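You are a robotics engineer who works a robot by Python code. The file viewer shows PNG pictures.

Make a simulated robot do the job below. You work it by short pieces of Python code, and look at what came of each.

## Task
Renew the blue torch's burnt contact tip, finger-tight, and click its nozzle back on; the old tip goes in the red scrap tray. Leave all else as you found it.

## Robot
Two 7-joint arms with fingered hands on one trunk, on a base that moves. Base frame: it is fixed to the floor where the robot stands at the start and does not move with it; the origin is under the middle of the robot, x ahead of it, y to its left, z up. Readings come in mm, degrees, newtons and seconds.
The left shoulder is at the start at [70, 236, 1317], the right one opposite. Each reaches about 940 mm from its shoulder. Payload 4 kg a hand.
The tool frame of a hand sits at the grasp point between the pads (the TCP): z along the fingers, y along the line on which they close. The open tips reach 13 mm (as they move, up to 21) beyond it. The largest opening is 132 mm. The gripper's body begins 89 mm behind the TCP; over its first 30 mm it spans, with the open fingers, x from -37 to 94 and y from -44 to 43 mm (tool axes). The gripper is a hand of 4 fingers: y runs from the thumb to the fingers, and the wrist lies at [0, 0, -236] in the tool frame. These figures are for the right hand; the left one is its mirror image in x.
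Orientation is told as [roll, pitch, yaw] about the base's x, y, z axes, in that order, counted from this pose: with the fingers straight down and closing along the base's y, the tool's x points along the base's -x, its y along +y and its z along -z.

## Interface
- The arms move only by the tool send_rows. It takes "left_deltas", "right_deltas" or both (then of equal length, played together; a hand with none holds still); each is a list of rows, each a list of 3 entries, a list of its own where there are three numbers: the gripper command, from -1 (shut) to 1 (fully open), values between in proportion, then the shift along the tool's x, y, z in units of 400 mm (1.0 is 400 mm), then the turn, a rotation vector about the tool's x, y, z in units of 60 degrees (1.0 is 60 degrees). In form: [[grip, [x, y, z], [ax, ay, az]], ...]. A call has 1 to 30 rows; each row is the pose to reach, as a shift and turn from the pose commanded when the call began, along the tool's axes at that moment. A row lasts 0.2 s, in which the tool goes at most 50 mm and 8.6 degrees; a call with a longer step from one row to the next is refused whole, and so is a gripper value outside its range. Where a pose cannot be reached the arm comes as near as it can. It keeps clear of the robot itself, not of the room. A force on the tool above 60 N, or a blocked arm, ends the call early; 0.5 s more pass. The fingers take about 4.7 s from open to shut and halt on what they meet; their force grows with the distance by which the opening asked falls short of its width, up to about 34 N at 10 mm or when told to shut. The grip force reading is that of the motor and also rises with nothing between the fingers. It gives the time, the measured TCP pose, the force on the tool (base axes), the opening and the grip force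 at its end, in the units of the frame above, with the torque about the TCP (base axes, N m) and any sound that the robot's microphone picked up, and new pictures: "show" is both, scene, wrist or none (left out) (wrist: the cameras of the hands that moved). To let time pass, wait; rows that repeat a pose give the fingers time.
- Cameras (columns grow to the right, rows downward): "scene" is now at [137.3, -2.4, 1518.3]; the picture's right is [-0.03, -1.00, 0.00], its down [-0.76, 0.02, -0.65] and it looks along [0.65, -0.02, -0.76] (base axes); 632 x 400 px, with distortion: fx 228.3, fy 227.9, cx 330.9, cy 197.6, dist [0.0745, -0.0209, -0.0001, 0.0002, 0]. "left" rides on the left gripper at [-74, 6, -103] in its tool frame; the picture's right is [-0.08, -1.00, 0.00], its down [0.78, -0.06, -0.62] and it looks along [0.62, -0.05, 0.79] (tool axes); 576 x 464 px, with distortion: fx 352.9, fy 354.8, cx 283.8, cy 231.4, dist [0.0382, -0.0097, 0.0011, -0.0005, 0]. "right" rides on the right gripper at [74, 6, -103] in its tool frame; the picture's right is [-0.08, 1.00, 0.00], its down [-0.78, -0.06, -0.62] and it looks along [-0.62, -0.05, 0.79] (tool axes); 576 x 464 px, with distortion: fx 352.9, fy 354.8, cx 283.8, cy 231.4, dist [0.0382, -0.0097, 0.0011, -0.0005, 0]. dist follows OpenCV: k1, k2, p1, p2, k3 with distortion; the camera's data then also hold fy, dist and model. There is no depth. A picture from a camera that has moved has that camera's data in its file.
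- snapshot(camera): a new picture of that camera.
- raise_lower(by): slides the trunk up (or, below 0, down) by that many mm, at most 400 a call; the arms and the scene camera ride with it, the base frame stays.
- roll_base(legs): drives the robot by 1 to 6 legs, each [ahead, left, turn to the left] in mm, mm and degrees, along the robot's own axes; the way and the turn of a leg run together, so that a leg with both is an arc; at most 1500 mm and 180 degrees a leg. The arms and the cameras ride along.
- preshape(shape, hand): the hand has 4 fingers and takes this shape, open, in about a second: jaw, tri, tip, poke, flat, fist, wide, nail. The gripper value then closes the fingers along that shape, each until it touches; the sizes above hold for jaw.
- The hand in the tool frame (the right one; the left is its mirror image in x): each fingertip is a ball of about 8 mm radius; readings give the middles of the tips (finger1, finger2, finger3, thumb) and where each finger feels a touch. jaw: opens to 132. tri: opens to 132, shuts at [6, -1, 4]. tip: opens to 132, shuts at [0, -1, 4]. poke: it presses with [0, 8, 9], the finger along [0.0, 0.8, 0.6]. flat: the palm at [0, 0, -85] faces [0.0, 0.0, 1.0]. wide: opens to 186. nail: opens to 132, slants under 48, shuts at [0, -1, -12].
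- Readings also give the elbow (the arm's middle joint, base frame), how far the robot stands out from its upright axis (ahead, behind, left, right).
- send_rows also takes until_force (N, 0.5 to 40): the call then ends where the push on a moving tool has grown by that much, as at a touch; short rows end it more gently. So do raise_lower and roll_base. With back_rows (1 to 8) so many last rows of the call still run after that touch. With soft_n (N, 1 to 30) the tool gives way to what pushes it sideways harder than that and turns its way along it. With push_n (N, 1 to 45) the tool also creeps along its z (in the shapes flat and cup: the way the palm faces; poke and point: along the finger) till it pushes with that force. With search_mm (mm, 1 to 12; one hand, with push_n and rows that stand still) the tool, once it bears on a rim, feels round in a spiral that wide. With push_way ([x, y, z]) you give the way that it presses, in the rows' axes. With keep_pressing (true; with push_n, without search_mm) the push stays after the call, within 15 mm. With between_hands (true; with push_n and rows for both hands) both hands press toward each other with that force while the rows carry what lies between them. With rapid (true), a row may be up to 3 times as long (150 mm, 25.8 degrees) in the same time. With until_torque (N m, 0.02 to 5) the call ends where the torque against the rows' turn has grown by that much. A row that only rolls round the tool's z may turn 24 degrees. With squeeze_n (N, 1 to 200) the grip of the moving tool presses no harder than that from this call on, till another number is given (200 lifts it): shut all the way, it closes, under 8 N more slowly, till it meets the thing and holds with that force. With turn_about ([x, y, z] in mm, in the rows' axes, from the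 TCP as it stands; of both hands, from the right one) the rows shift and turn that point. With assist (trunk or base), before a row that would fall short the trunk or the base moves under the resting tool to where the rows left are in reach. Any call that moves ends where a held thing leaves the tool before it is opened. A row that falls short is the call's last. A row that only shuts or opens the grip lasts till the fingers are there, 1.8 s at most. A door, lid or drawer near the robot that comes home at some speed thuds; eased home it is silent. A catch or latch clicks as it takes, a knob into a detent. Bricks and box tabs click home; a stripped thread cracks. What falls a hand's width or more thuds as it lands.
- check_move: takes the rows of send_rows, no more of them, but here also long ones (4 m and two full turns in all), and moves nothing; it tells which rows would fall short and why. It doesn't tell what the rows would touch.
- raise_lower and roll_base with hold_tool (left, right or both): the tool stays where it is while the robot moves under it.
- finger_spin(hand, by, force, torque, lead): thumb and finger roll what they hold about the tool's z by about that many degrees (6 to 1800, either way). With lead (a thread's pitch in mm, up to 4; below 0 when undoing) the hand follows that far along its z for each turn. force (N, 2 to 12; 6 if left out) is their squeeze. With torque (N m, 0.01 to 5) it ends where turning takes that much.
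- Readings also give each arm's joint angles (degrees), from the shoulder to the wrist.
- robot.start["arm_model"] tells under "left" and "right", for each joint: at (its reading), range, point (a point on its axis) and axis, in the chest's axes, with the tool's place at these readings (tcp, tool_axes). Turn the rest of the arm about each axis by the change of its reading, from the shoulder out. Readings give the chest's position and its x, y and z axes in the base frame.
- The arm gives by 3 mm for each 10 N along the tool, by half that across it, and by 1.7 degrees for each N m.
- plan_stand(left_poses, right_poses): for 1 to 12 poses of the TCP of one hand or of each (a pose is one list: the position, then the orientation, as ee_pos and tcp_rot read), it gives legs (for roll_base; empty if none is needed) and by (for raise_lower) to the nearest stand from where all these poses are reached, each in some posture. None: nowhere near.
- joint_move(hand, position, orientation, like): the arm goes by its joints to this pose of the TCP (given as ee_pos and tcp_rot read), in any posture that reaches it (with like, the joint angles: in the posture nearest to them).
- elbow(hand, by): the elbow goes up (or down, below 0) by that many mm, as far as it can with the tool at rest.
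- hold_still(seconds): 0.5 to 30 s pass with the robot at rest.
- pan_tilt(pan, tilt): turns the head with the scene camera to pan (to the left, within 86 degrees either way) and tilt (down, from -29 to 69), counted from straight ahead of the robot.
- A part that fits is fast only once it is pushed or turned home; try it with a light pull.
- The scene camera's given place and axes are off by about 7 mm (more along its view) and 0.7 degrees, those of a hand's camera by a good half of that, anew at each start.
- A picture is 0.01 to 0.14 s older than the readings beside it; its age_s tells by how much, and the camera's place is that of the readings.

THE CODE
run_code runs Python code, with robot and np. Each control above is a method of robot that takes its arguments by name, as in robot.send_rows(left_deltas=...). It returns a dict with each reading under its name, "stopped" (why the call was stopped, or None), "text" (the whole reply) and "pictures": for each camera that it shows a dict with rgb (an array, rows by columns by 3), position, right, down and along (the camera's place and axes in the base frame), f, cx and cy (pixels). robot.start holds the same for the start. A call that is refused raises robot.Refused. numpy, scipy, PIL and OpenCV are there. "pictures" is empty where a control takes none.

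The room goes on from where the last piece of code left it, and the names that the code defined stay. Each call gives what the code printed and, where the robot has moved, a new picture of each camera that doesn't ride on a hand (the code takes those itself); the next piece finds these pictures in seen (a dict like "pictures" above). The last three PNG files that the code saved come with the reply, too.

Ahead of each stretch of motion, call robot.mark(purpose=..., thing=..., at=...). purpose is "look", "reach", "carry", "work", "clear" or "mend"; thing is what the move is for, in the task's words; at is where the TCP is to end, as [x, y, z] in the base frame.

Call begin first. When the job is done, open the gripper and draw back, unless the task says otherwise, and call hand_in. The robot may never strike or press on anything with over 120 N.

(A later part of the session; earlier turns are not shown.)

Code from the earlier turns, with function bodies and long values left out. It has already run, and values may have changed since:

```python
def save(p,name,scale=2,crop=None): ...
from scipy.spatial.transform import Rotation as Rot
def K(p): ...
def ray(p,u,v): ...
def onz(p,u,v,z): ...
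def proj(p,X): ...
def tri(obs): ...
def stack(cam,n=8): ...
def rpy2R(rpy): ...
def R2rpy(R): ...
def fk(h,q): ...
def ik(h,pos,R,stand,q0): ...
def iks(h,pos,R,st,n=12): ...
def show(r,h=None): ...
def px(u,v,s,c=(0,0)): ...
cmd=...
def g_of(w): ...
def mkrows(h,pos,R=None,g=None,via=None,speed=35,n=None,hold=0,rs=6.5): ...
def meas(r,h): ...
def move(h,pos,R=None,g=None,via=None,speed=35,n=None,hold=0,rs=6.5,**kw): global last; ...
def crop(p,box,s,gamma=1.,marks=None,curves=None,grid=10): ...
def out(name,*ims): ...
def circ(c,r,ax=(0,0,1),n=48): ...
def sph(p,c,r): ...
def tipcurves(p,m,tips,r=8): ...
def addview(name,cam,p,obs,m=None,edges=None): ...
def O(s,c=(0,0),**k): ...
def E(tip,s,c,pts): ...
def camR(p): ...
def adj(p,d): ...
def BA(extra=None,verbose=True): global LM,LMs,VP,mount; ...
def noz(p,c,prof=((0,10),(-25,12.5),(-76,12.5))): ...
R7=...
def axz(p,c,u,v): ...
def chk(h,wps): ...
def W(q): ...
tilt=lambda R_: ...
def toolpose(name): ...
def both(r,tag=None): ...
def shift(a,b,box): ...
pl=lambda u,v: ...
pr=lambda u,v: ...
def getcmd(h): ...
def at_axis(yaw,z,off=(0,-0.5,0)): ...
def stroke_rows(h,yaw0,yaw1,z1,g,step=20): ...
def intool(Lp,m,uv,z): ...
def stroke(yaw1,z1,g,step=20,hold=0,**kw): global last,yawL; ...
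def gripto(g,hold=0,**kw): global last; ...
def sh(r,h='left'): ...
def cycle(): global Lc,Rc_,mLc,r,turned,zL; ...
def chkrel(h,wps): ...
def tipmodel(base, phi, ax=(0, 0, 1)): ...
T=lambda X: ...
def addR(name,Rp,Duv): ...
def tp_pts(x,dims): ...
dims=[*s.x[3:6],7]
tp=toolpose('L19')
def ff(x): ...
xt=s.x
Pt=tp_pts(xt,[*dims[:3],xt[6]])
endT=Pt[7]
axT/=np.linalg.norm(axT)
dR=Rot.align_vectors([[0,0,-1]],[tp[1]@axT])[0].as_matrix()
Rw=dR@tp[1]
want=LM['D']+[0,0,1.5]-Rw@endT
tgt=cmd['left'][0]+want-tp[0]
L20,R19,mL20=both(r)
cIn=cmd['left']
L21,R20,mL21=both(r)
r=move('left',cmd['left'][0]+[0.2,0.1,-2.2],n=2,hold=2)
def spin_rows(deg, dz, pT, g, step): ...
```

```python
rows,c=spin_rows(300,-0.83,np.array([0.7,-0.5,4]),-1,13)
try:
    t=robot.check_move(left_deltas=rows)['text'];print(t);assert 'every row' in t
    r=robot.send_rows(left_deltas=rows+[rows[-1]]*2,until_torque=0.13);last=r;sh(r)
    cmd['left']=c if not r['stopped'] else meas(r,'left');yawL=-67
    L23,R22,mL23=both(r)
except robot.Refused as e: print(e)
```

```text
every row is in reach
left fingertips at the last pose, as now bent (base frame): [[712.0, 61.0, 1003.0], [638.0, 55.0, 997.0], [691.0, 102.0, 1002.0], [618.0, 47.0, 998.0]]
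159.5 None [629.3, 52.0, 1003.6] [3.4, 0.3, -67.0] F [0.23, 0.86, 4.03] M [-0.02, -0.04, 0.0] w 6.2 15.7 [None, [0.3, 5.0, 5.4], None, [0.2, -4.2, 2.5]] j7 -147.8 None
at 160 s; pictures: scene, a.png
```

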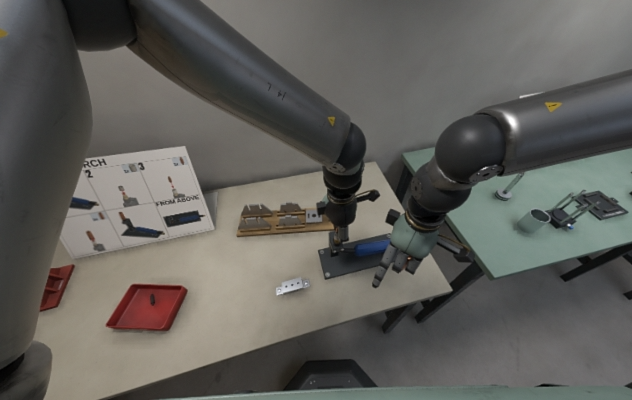

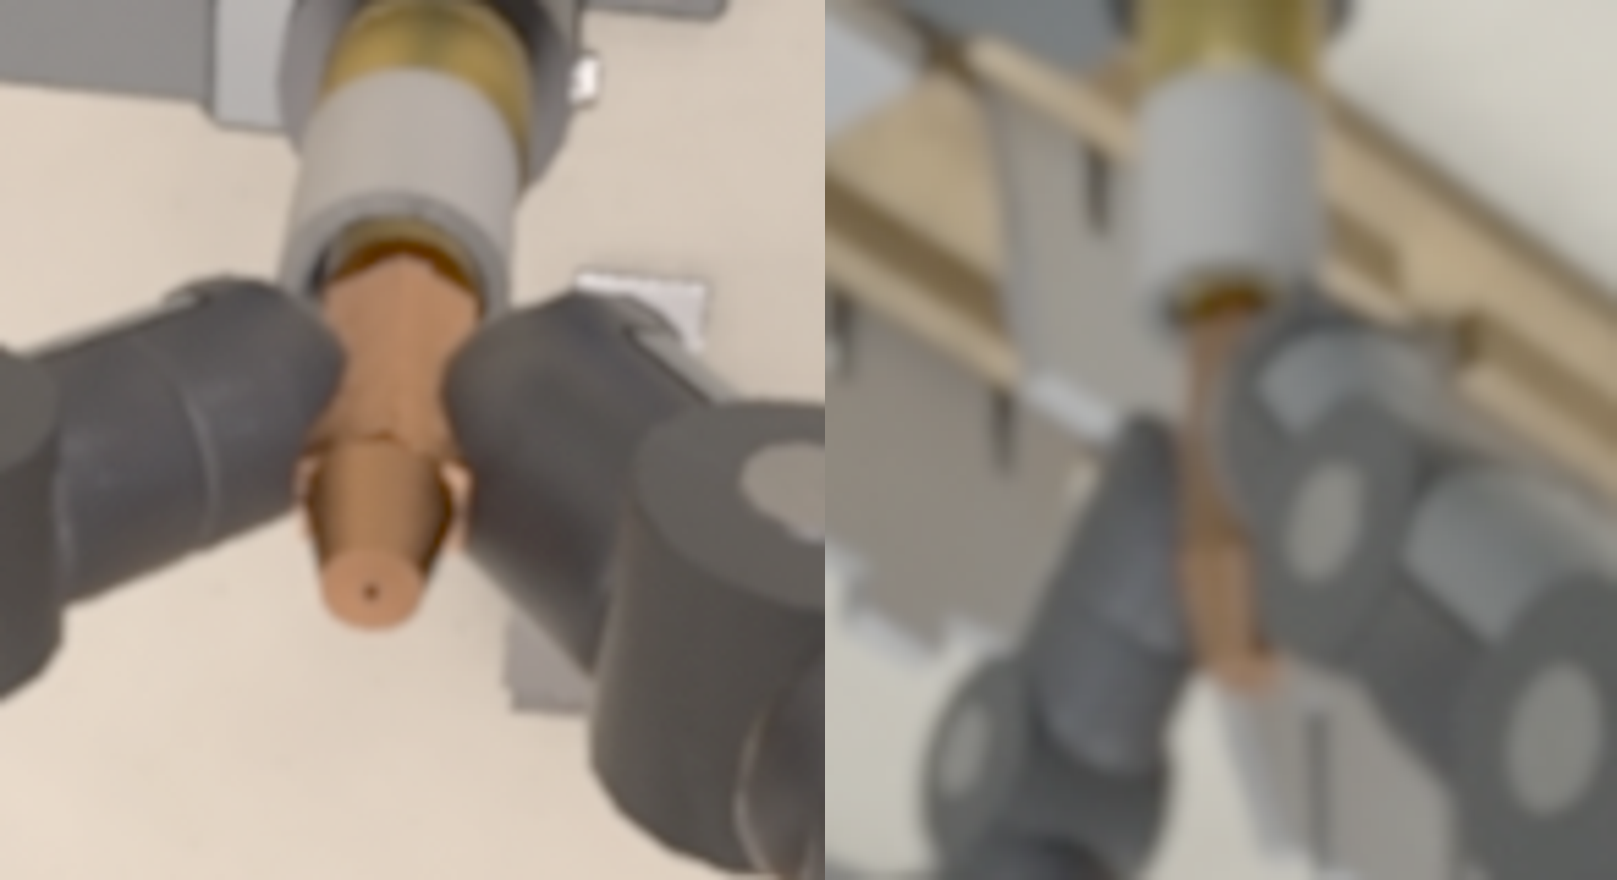

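```python
r=move('left',cmd['left'][0]+[0,0,3.5],n=2,hold=2)
L24,R23,mL24=both(r);print(cmd['left'][0],R2rpy(cmd['left'][1]))
```

```text
160.4 None [629.3, 52.0, 1004.1] [3.4, 0.4, -67.0] F [-0.57, 0.08, -2.34] M [0.02, -0.02, 0.02] w 6.2 16.4 [None, [0.0, 4.1, 5.1], None, [0.6, -5.4, 3.1]] j7 -147.7 None
[ 628.69   52.02 1004.94] [  3.36   0.2  -66.99]
at 160 s; pictures: scene, a.png
```

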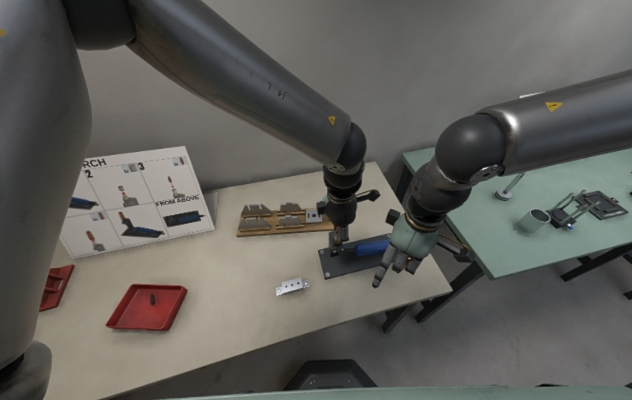

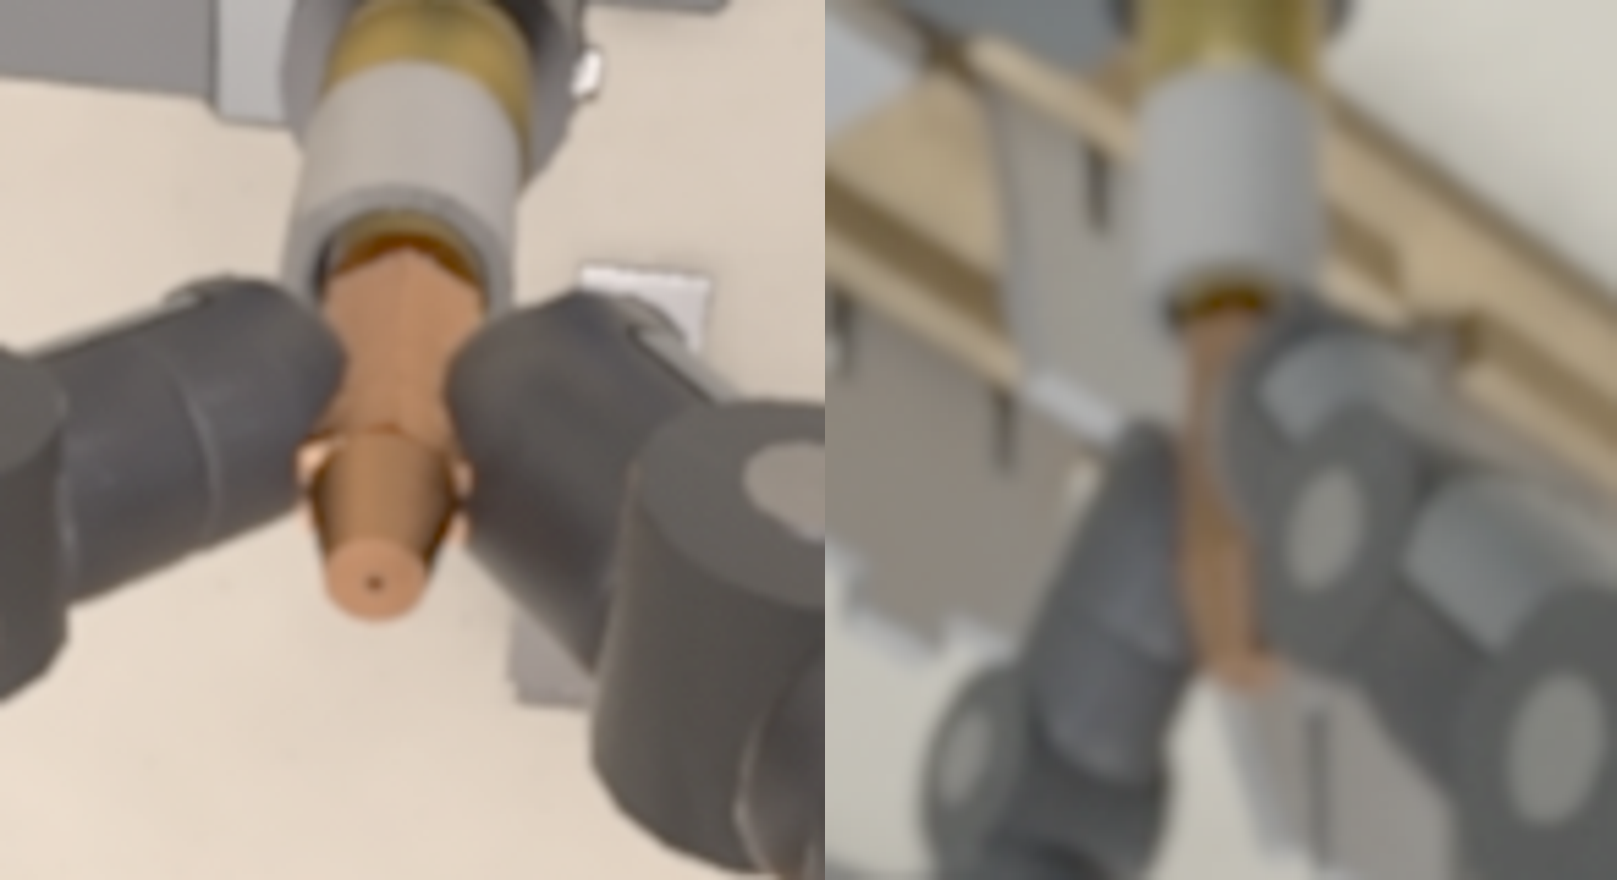

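```python
AX=np.array([628.8,52.4,0]);zL=1004.2;turned=300
robot.mark(purpose='work',thing="new contact tip",at=(AX+[0,0,1001.5]).tolist())
gripto(g_of(17))
def backswing(z):
    global yawL,last
    p0,Rr=cmd['left'];y0=yawL;n=int(np.ceil((233-y0)/23*1.15));rows=[]
    p,R_=at_axis(y0,z);tl=np.degrees(Rot.from_matrix(Rr.T@R_).as_rotvec())
    if np.linalg.norm(tl)>1: move('left',p,R_,n=1)
    return stroke(233,z,g_of(17),step=23)
def cycle_in(sq=16,tq=0.11):
    global zL,turned,r
    r=backswing(zL);assert not r['stopped']
    gripto(-1,squeeze_n=sq)
    r=stroke(-67,zL-0.83-0.5,-1,step=20,until_torque=tq);turned+=233-yawL;zL-=(233-yawL)/360
    print('turned',turned);return r['stopped']
ims=[]
for i in range(3):
    if i: gripto(g_of(17))
    s_=cycle_in();Lc,Rc_,mLc=both(r);ims.append(crop(Rc_,(270,335,315,410),10,0.6))
    if s_: break
out('b.png',*ims)
```

```text
grip 161.9 None 17.6 0.0 None None
162.8 None [629.5, 52.0, 1005.0] [0.1, 0.0, -67.0] F [-0.4, 0.3, 0.1] M [0.0, 0.02, 0.01] w 17.8 0.0 None j7 -149.7 None
166.2 None [630.7, 52.7, 1005.7] [-0.4, 0.0, -126.8] F [0.1, 0.3, 0.6] M [0.0, 0.01, 0.0] w 17.8 0.1 None j7 136.7 None
grip 167.7 None 7.2 16.3 [None, [0.2, 3.5, 3.6], None, [0.0, -5.4, 2.8]] None
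171.8 None [630.2, 52.8, 1003.4] [0.1, 0.3, -67.0] F [-1.0, 2.5, 0.8] M [0.03, -0.03, 0.01] w 7.2 16.4 [None, [-0.4, 3.5, 4.3], None, [-0.4, -5.3, 2.7]] j7 -150.3 None
turned 600
grip 173.3 None 18.1 0.1 None None
176.8 None [630.3, 52.1, 1003.0] [-0.2, 0.3, -126.7] F [-0.1, 0.6, 1.1] M [-0.01, -0.02, 0.0] w 19.0 0.1 None j7 137.2 None
grip 178.3 None 8.8 16.1 [None, [-0.6, 4.4, 3.8], None, [-0.6, -5.6, 3.1]] None
182.3 None [629.1, 51.4, 1001.6] [0.2, 0.3, -67.1] F [-1.1, 1.0, -0.6] M [0.05, -0.02, 0.07] w 8.1 16.4 [None, [0.1, 4.6, 3.7], None, [-0.4, -5.9, 3.1]] j7 -150.0 None
turned 900
grip 183.8 None 17.2 0.1 None None
187.3 None [629.0, 50.3, 1002.2] [0.1, -0.2, -126.9] F [0.8, 0.3, -0.1] M [-0.02, -0.01, 0.01] w 17.4 0.0 None j7 136.4 None
grip 188.8 None 6.2 16.2 [None, [-0.1, 5.0, 4.6], None, [0.4, -4.9, 3.1]] None
192.9 None [628.9, 51.5, 1000.9] [-0.1, 0.2, -67.3] F [-2.8, -0.3, -0.5] M [0.03, 0.01, 0.0] w 6.1 15.6 [None, [0.4, 5.0, 4.2], None, [0.5, -4.9, 3.0]] j7 -149.9 None
turned 1200
at 193 s; pictures: scene, a.png, b.png
```

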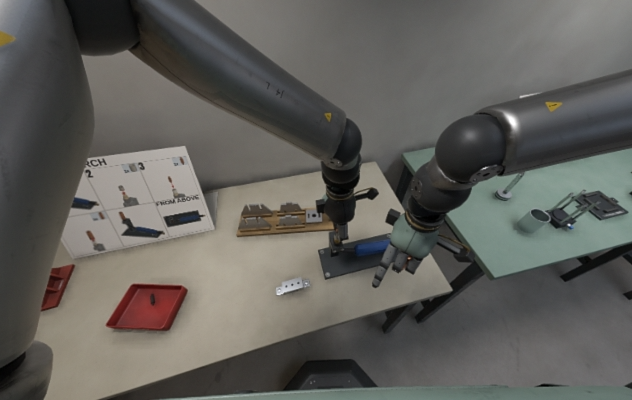

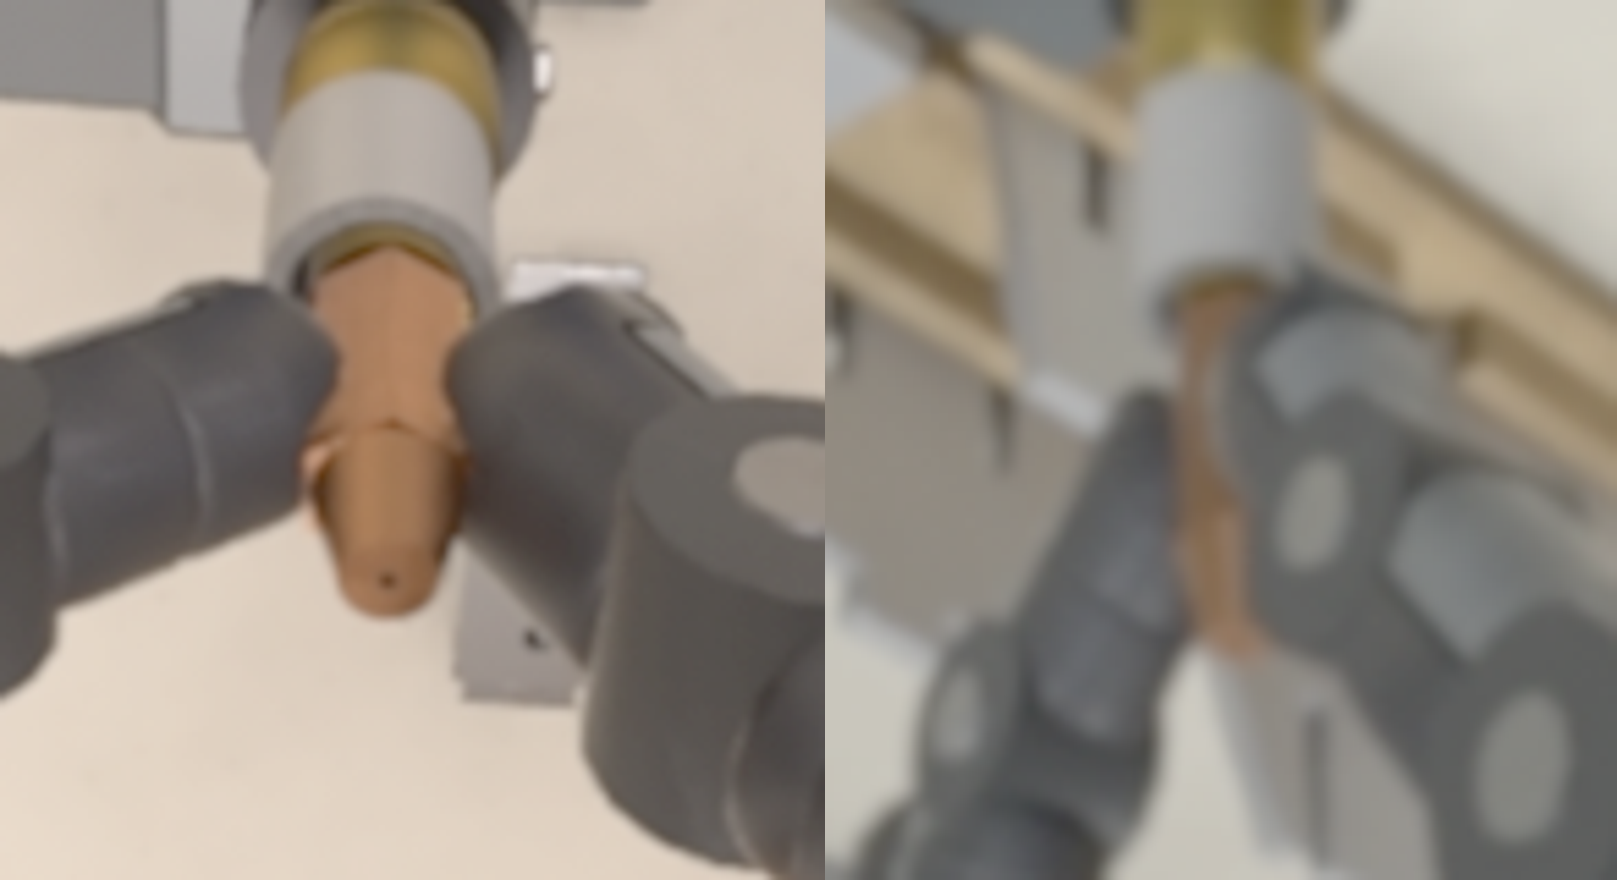

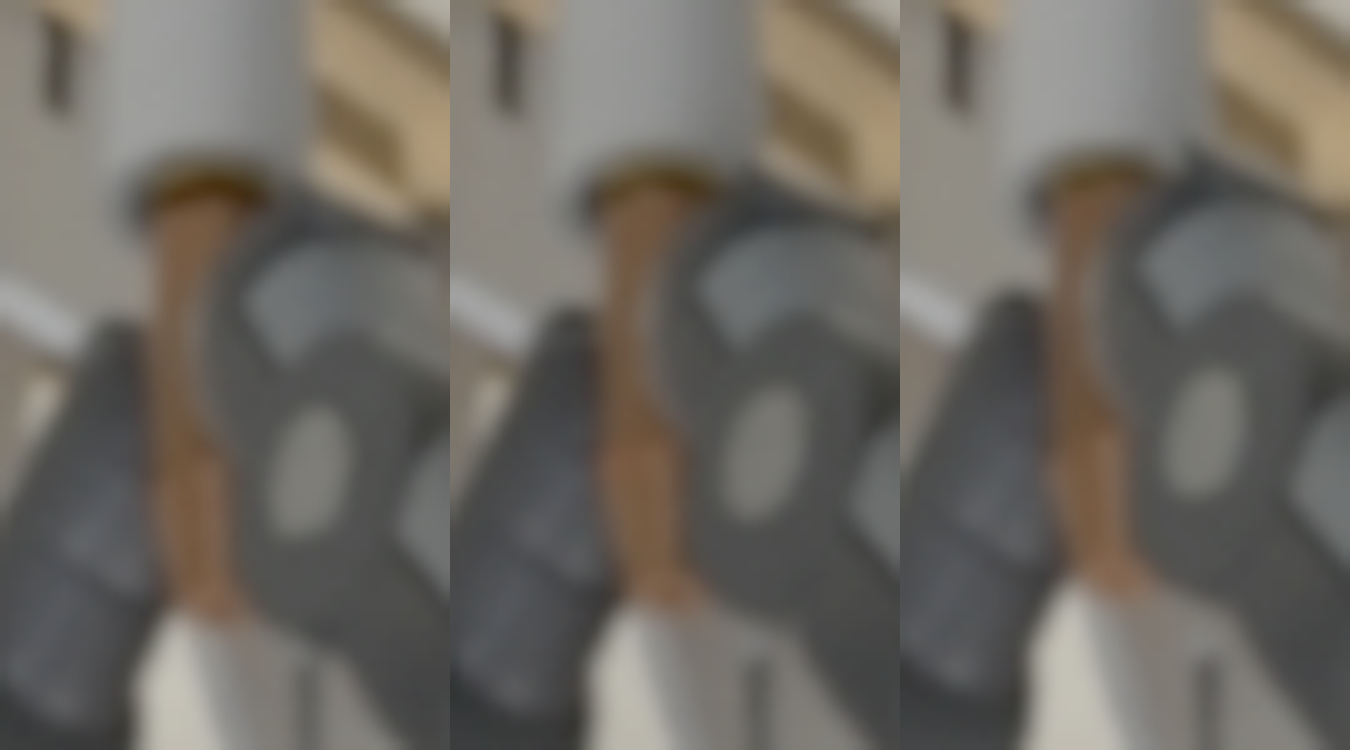

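```python
robot.mark(purpose='work',thing="new contact tip",at=(AX+[0,0,1000.5]).tolist())
gripto(g_of(17))
r=backswing(zL-0.3);assert not r['stopped']
gripto(-1,squeeze_n=28)
L25=stack('left')
r=stroke(-67,zL-1.5,-1,step=11.6,until_torque=0.09);turned+=233-yawL;zL-=(233-yawL)/360
print(turned,yawL)
L26,R24,mL26=both(r)
out('b.png',crop(L25,(250,155,310,250),10,0.6),crop(L26,(250,155,310,250),10,0.6))
```

```text
grip 194.4 None 16.8 0.1 None None
197.8 None [629.9, 51.5, 999.8] [0.0, 0.3, -126.9] F [-0.9, -0.4, 0.7] M [0.02, -0.02, 0.0] w 17.3 0.0 None j7 137.2 None
grip 200.1 None 5.1 28.2 [None, [-0.1, 4.0, 5.1], None, [0.4, -4.7, 3.2]] None
205.7 stopped in row 26 (left hand): the torque grew by the amount asked; the commanded pose is now the measured one [630.0, 51.9, 999.9] [0.4, 0.1, -19.2] F [1.2, 1.4, 0.3] M [0.03, -0.02, 0.1] w 4.0 27.7 [None, [-0.9, 5.3, 4.5], None, [0.9, -5.4, 2.3]] j7 -103.2 None
1452.2 -19.2
at 206 s; pictures: scene, a.png, b.png
```

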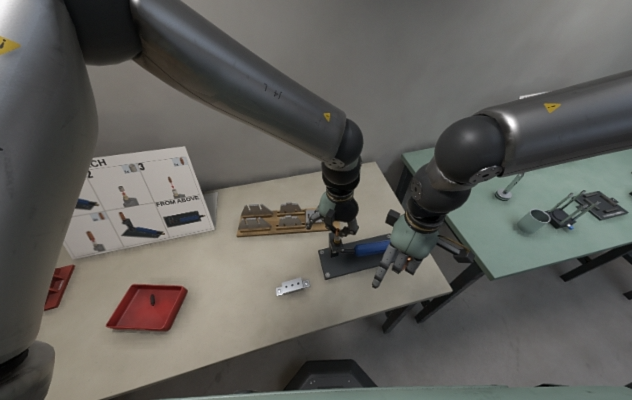

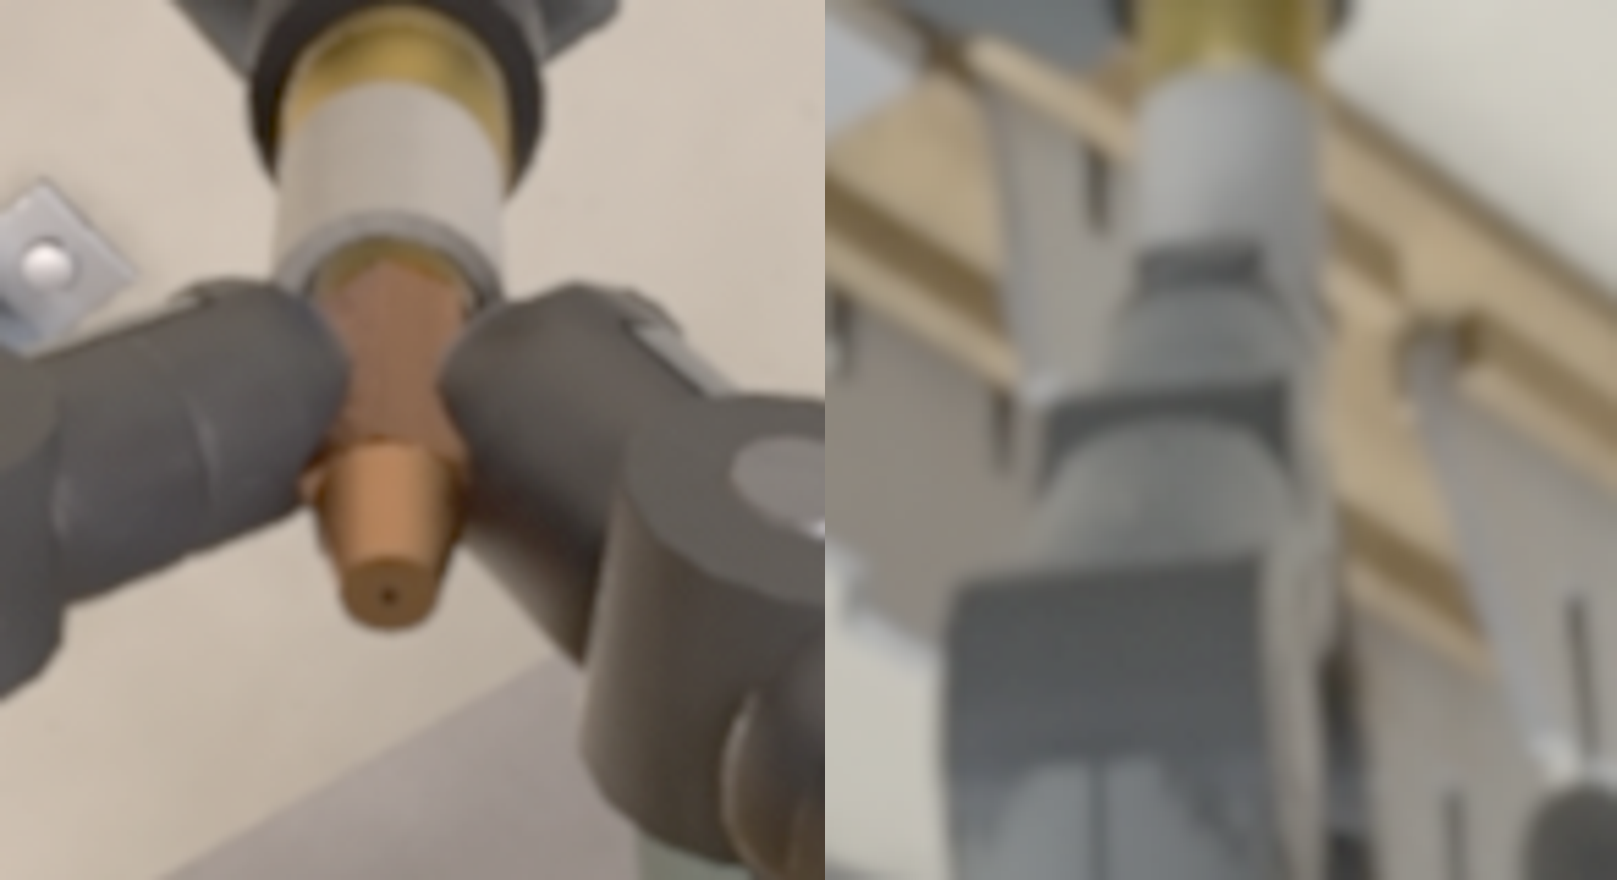

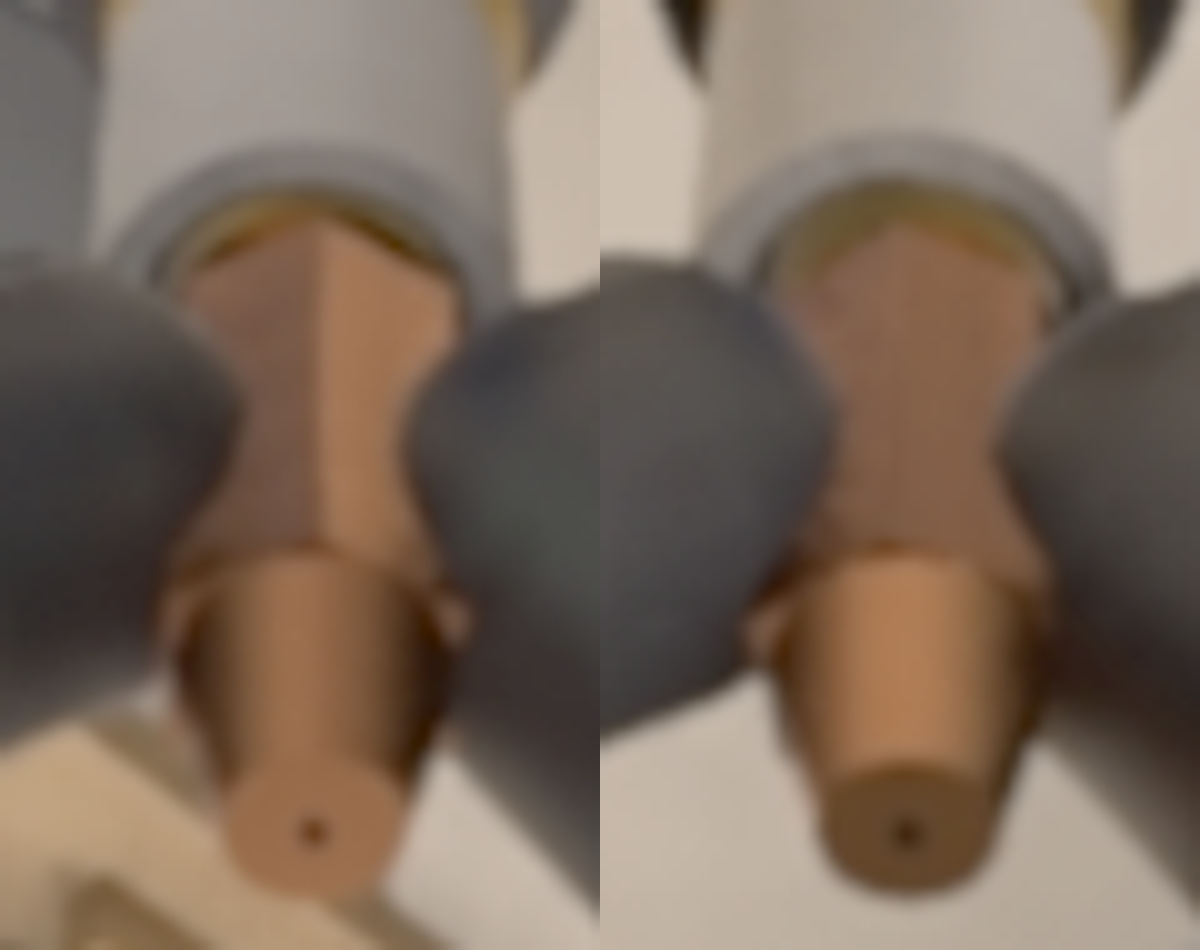

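```python
rows=[[-1,[0,0,0],[0,0,a/60]] for a in (2.5,5,7.5,10,10,10)]
r=robot.send_rows(left_deltas=rows,until_torque=0.1);last=r;sh(r)
L27,R25,mL27=both(r)
out('b.png',crop(L26,(250,155,310,250),10,0.6),crop(L27,(250,155,310,250),10,0.6))
```

```text
207.8 None [630.8, 51.9, 1000.0] [0.3, -0.1, -28.8] F [4.72, -1.79, -0.44] M [0.05, 0.01, 0.16] w 4.1 28.4 [None, [1.0, 5.2, 5.1], None, [2.0, -5.8, 3.0]] j7 -113.3 None
at 208 s; pictures: scene, a.png, b.png
```

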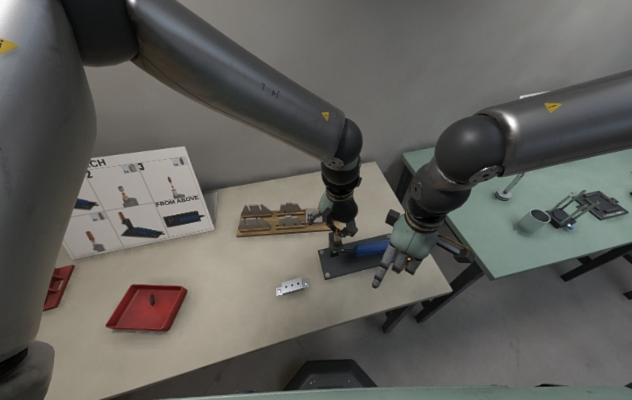

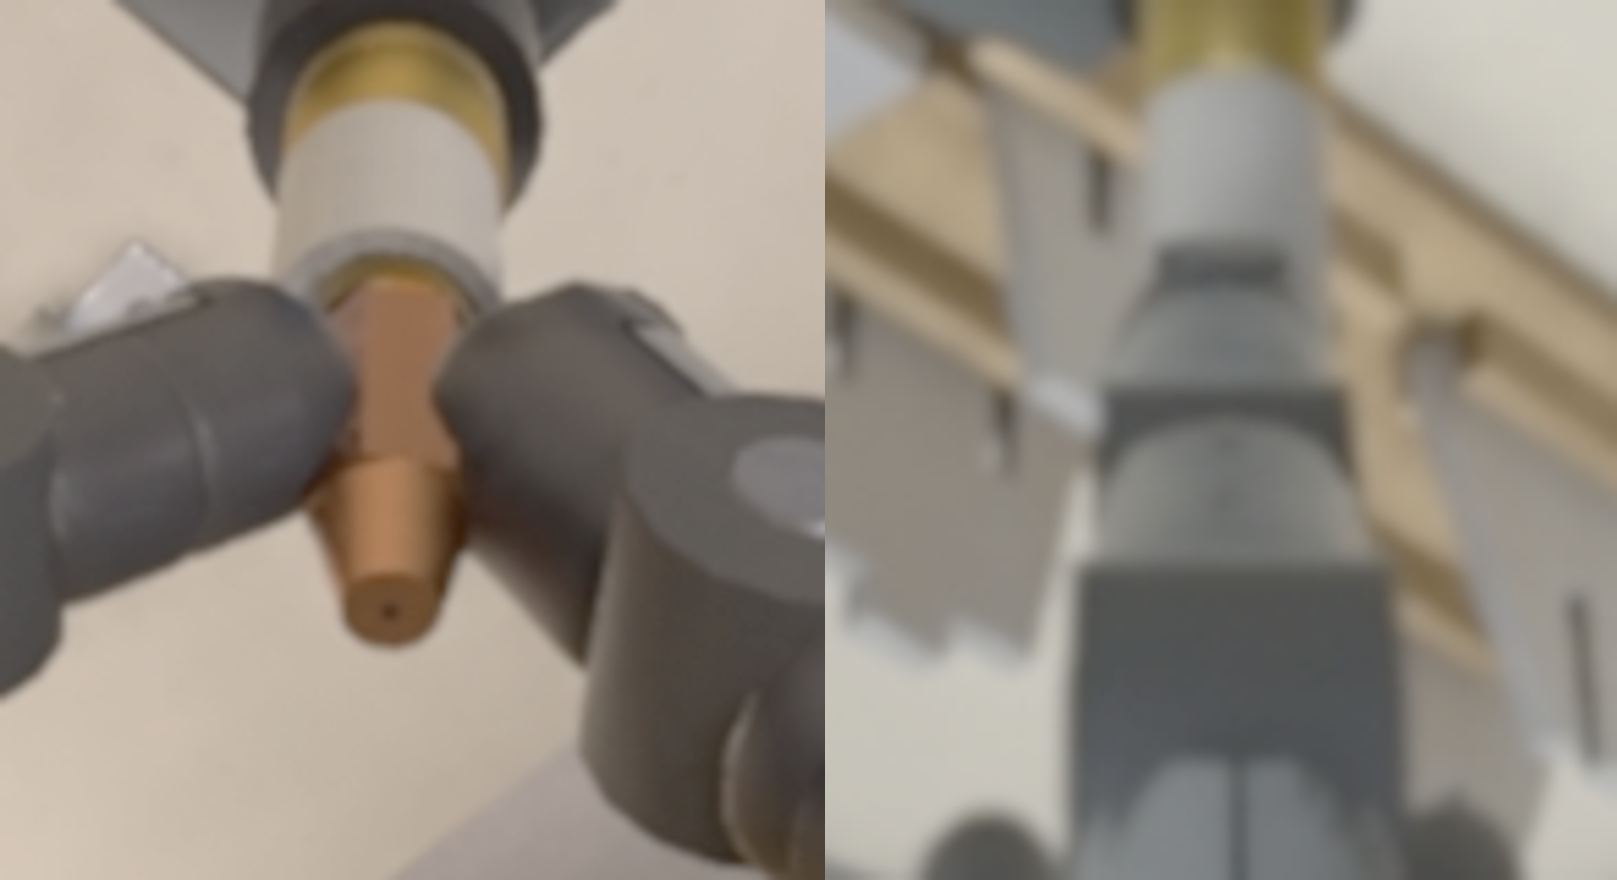

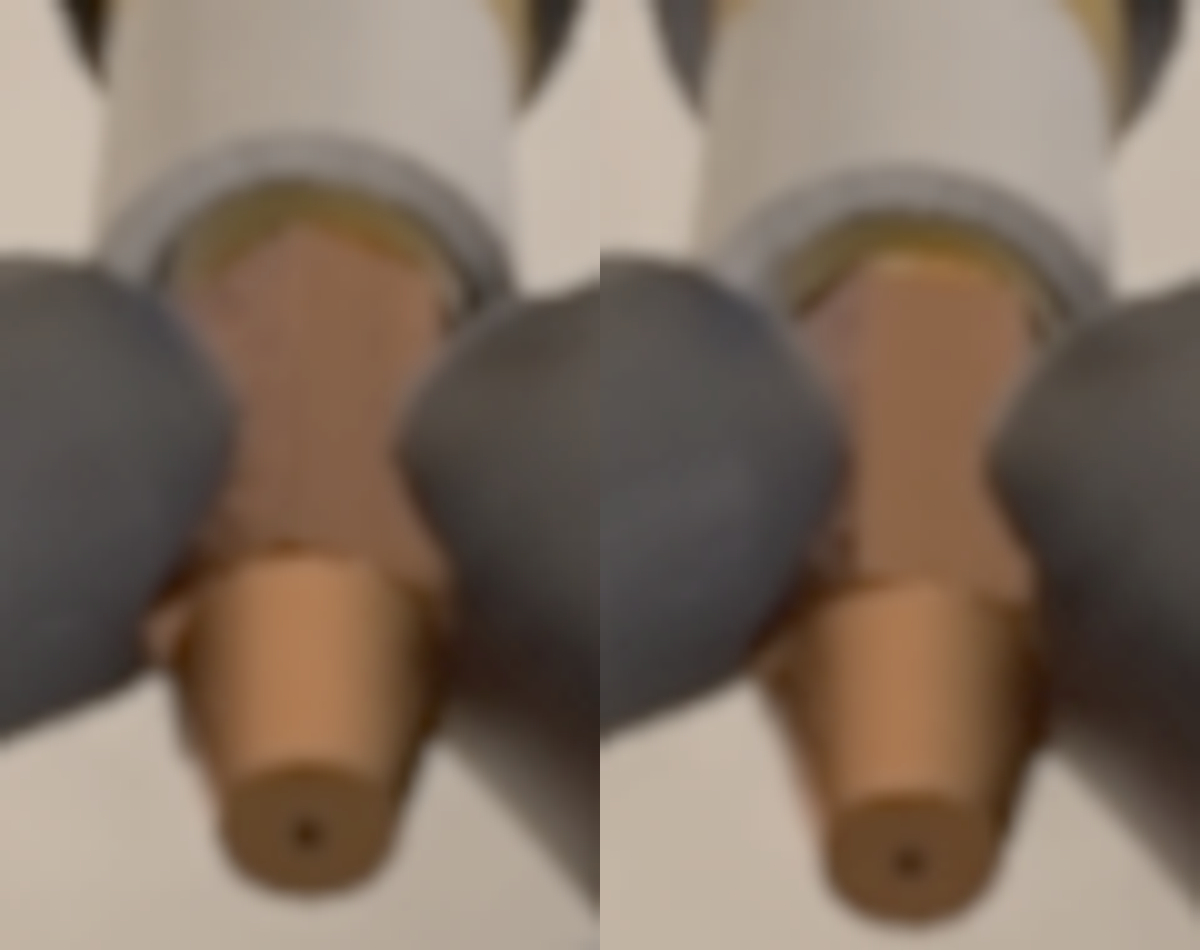

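```python
yawL=-29.2;cmd['left']=(np.array([630.3,51.9,1000.]),rpy2R([0.35,0,-29.2]))
tgt=np.array([578,242,1095.])
robot.mark(purpose='clear',thing="new contact tip",at=tgt.tolist())
gripto(g_of(24))
RQ=rpy2R([0,0,105]);via=[[630,52,1110],[625,70,1100]]
rows,_,_=mkrows('left',tgt,RQ,1,via=via,speed=30,rs=8.5)
c=robot.check_move(left_deltas=rows)['text'];print(c,len(rows));assert 'every row' in c
p0,Rr=cmd['left'];print([(p0+Rr@np.array(w[1])*400).round().tolist() for w in rows[:6]])
r=move('left',tgt,RQ,1,via=via,speed=30,rs=8.5);yawL=105
L28=stack('left');mL28=meas(r,'left');R26=stack('right');mR26=meas(r,'right');S4=stack('scene')
out('a.png',crop(L28,(0,0,576,464),2.5,0.7))
out('b.png',crop(R26,(265,330,320,410),12,0.6),crop(R7,(265,330,320,410),12,0.6))
out('c.png',crop(R26,(200,110,360,310),5,0.6),crop(R7,(200,110,360,310),5,0.6));sh(r,'right')
```

```text
grip 210.3 None 26.4 0.1 None None
every row is in reach
left fingertips at the last pose, as now bent (base frame): [[472.0, 238.0, 1106.0], [558.0, 237.0, 1089.0], [487.0, 194.0, 1103.0], [598.0, 248.0, 1091.0]] 20
[[630.0, 52.0, 1008.0], [630.0, 52.0, 1017.0], [630.0, 53.0, 1028.0], [630.0, 54.0, 1041.0], [629.0, 56.0, 1054.0], [628.0, 60.0, 1068.0]]
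215.4 None [576.9, 241.5, 1095.4] [0.0, 0.1, 104.9] F [-0.2, 0.4, -0.5] M [-0.03, -0.02, -0.04] w 131.0 0.0 None j7 -1.1 None
215.4 None [554.8, -100.2, 1041.0] [-0.1, 0.0, 64.9] F [0.1, 0.2, -1.0] M [0.01, 0.0, -0.02] w 12.6 24.5 [[18.1, 1.2, 2.8], [0.7, 11.6, 4.3], None, [2.4, -10.5, 2.2]] j7 42.5 None
at 215 s; pictures: scene, a.png, b.png, c.png
```

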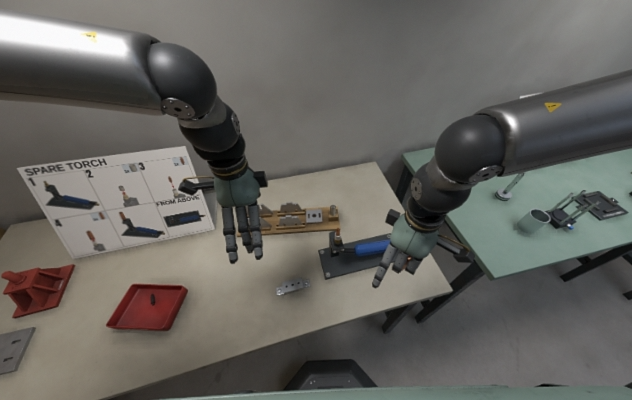

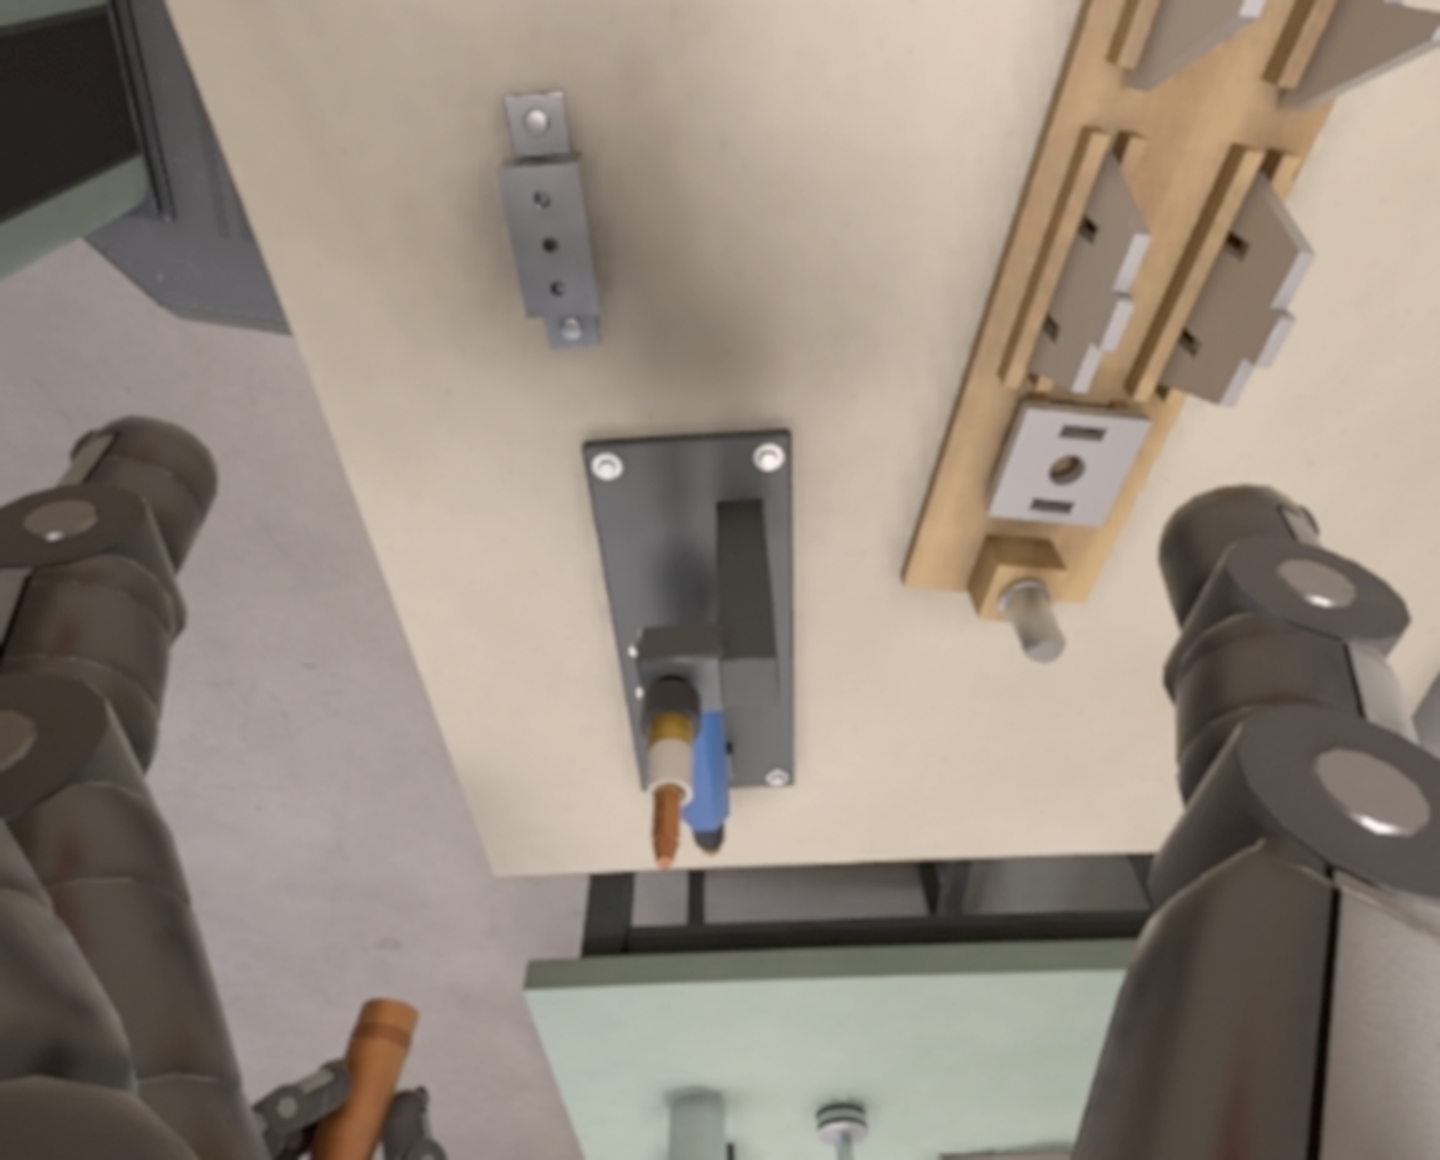

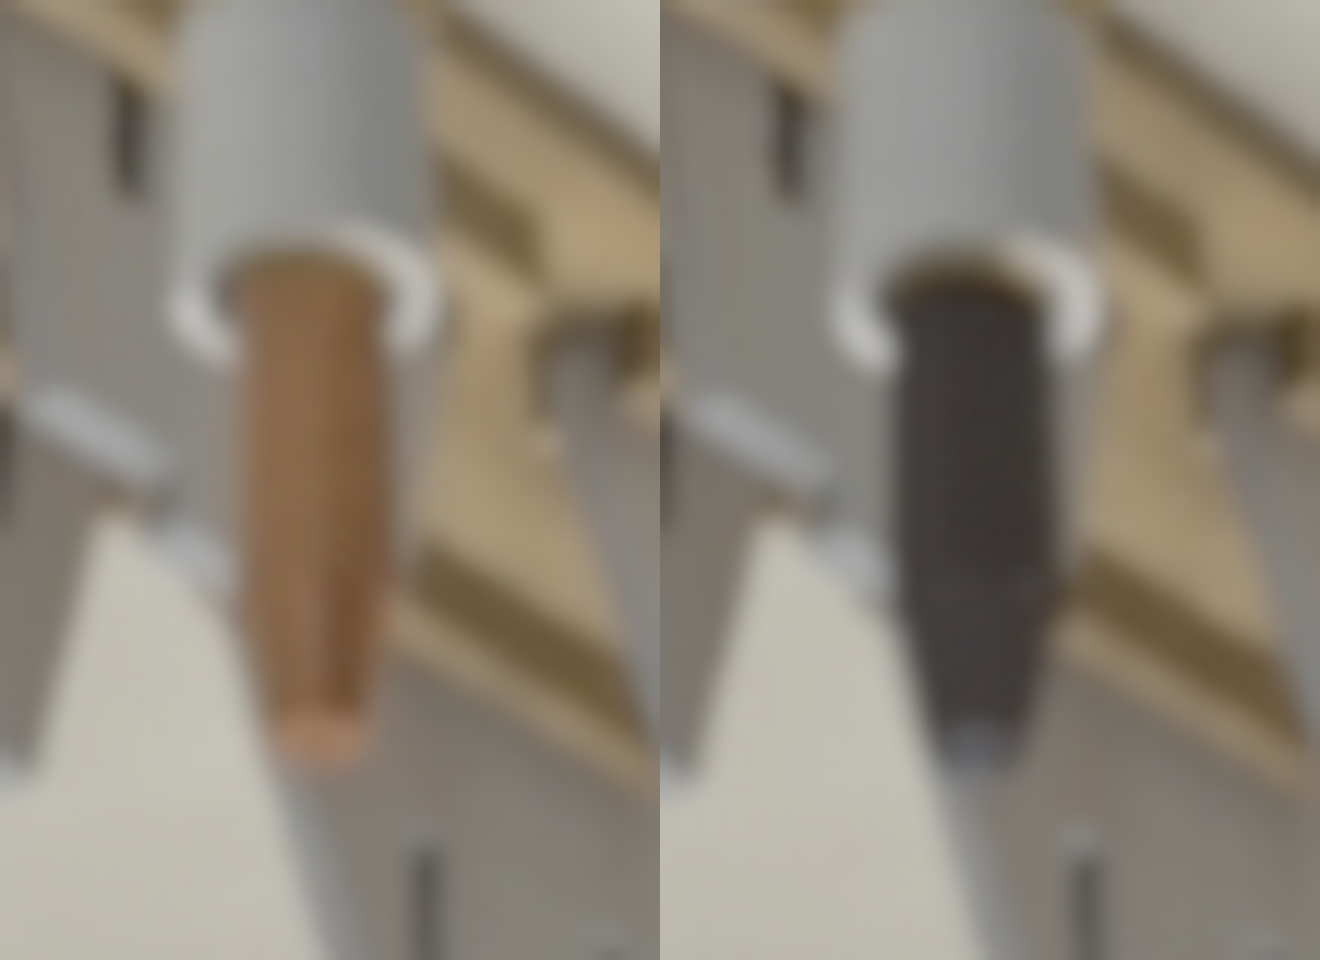

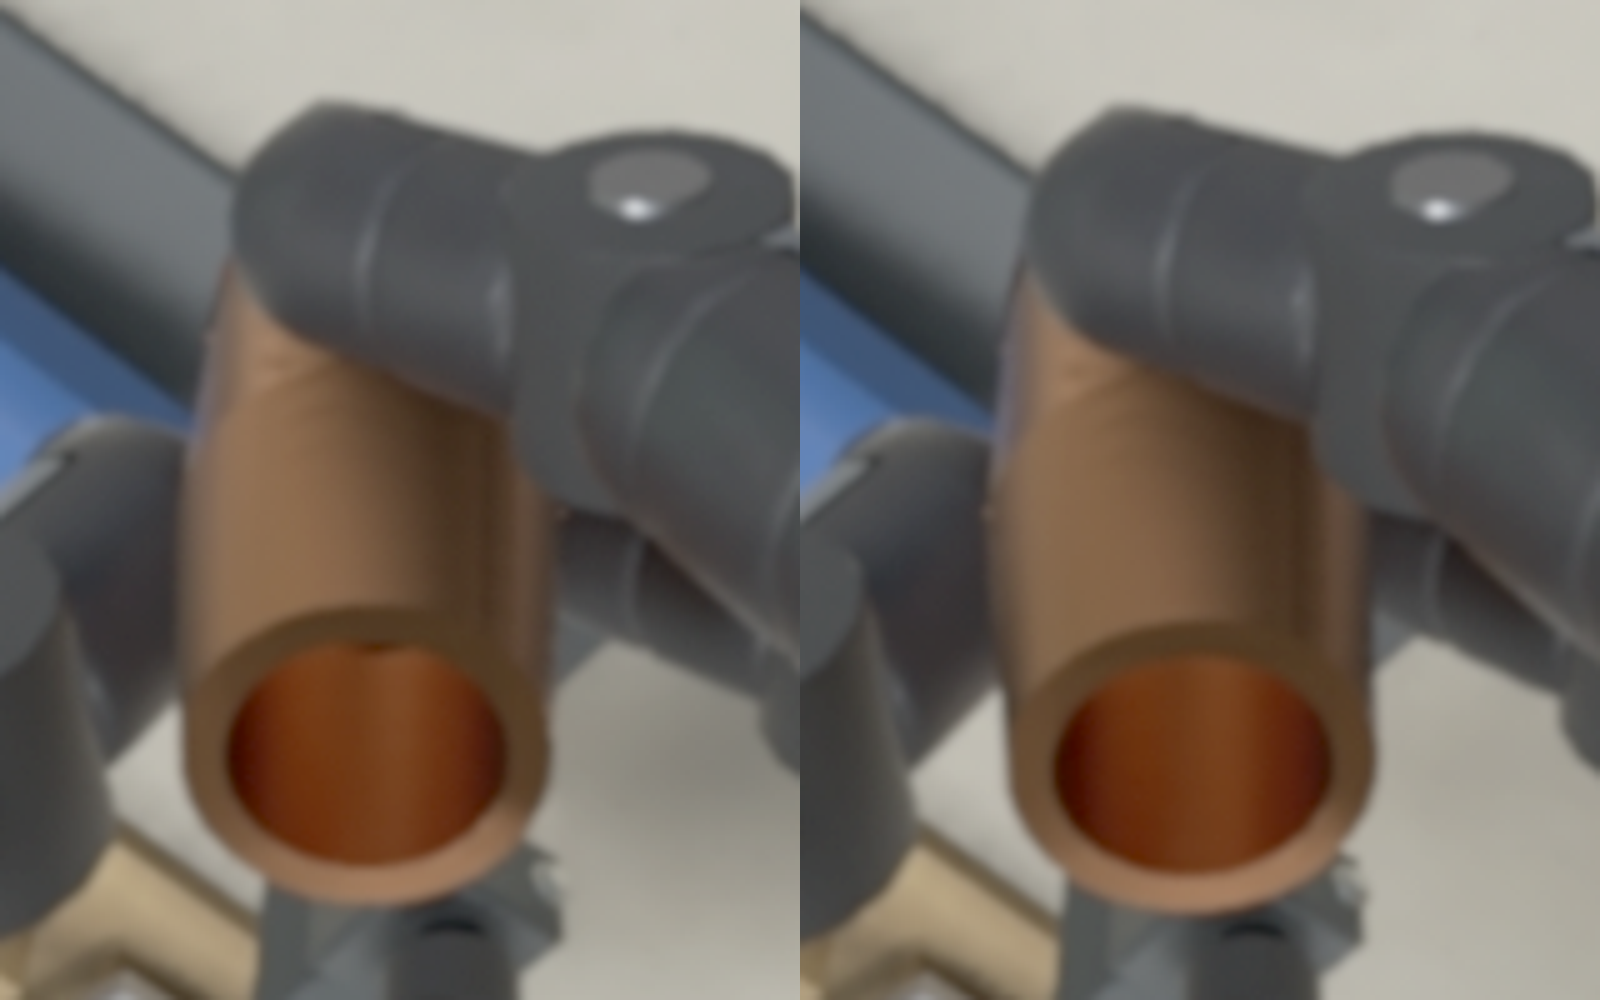

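```python
addview('L28','left',L28,O(2.5,LF=(606,466),LB=(768,457),RB=(777,778),HL=(536,121),HR=(571,329),hL=(542,200),hR=(557,289),SQ=(1067,468),PIN=(1046,647),BFR=(903,582),T1=(496,875),D=(669,791)),mL28)
cmd['right']=(np.array([554.8,-100.1,1041.5]),rpy2R([-0.05,0,64.95]))
RP=rpy2R([0,0,65]);tgt=np.array([629.4,52.2,1068])-RP@np.array([4.5,0.3,0])
rows,_,_=mkrows('right',tgt,RP,via=[[590,-30,1085]])
c=robot.check_move(right_deltas=rows)['text'];print(c);assert 'every row' in c
robot.mark(purpose='carry',thing="blue torch's nozzle",at=tgt.tolist())
r=move('right',tgt,RP,via=[[590,-30,1085]],speed=30)
def bothR(r):
    Lp=stack('left');Rp=stack('right');Sp=stack('scene')
    out('a.png',crop(Lp,(225,260,315,464),6,0.7),crop(Sp,(315,200,365,265),14,0.7))
    out('b.png',crop(Rp,(180,20,380,310),4.2,0.6));return Lp,Rp,Sp,meas(r,'right')
L29,R27,S5,mR27=bothR(r)
out('c.png',crop(R27,(0,0,576,464),2.5,0.7))
```

```text
every row is in reach
right fingertips at the last pose, as now bent (base frame): [[621.0, 36.0, 1064.0], [616.0, 64.0, 1064.0], [567.0, 112.0, 1066.0], [647.0, 49.0, 1065.0]]
217.6 None [629.8, 58.3, 1068.2] [-0.1, 0.1, 64.9] F [-0.8, -0.2, -1.5] M [0.01, -0.01, 0.02] w 12.6 25.4 [[16.8, 1.7, 2.8], [0.9, 11.5, 3.9], None, [2.3, -10.7, 2.6]] j7 39.5 None
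at 218 s; pictures: scene, a.png, b.png, c.png
```

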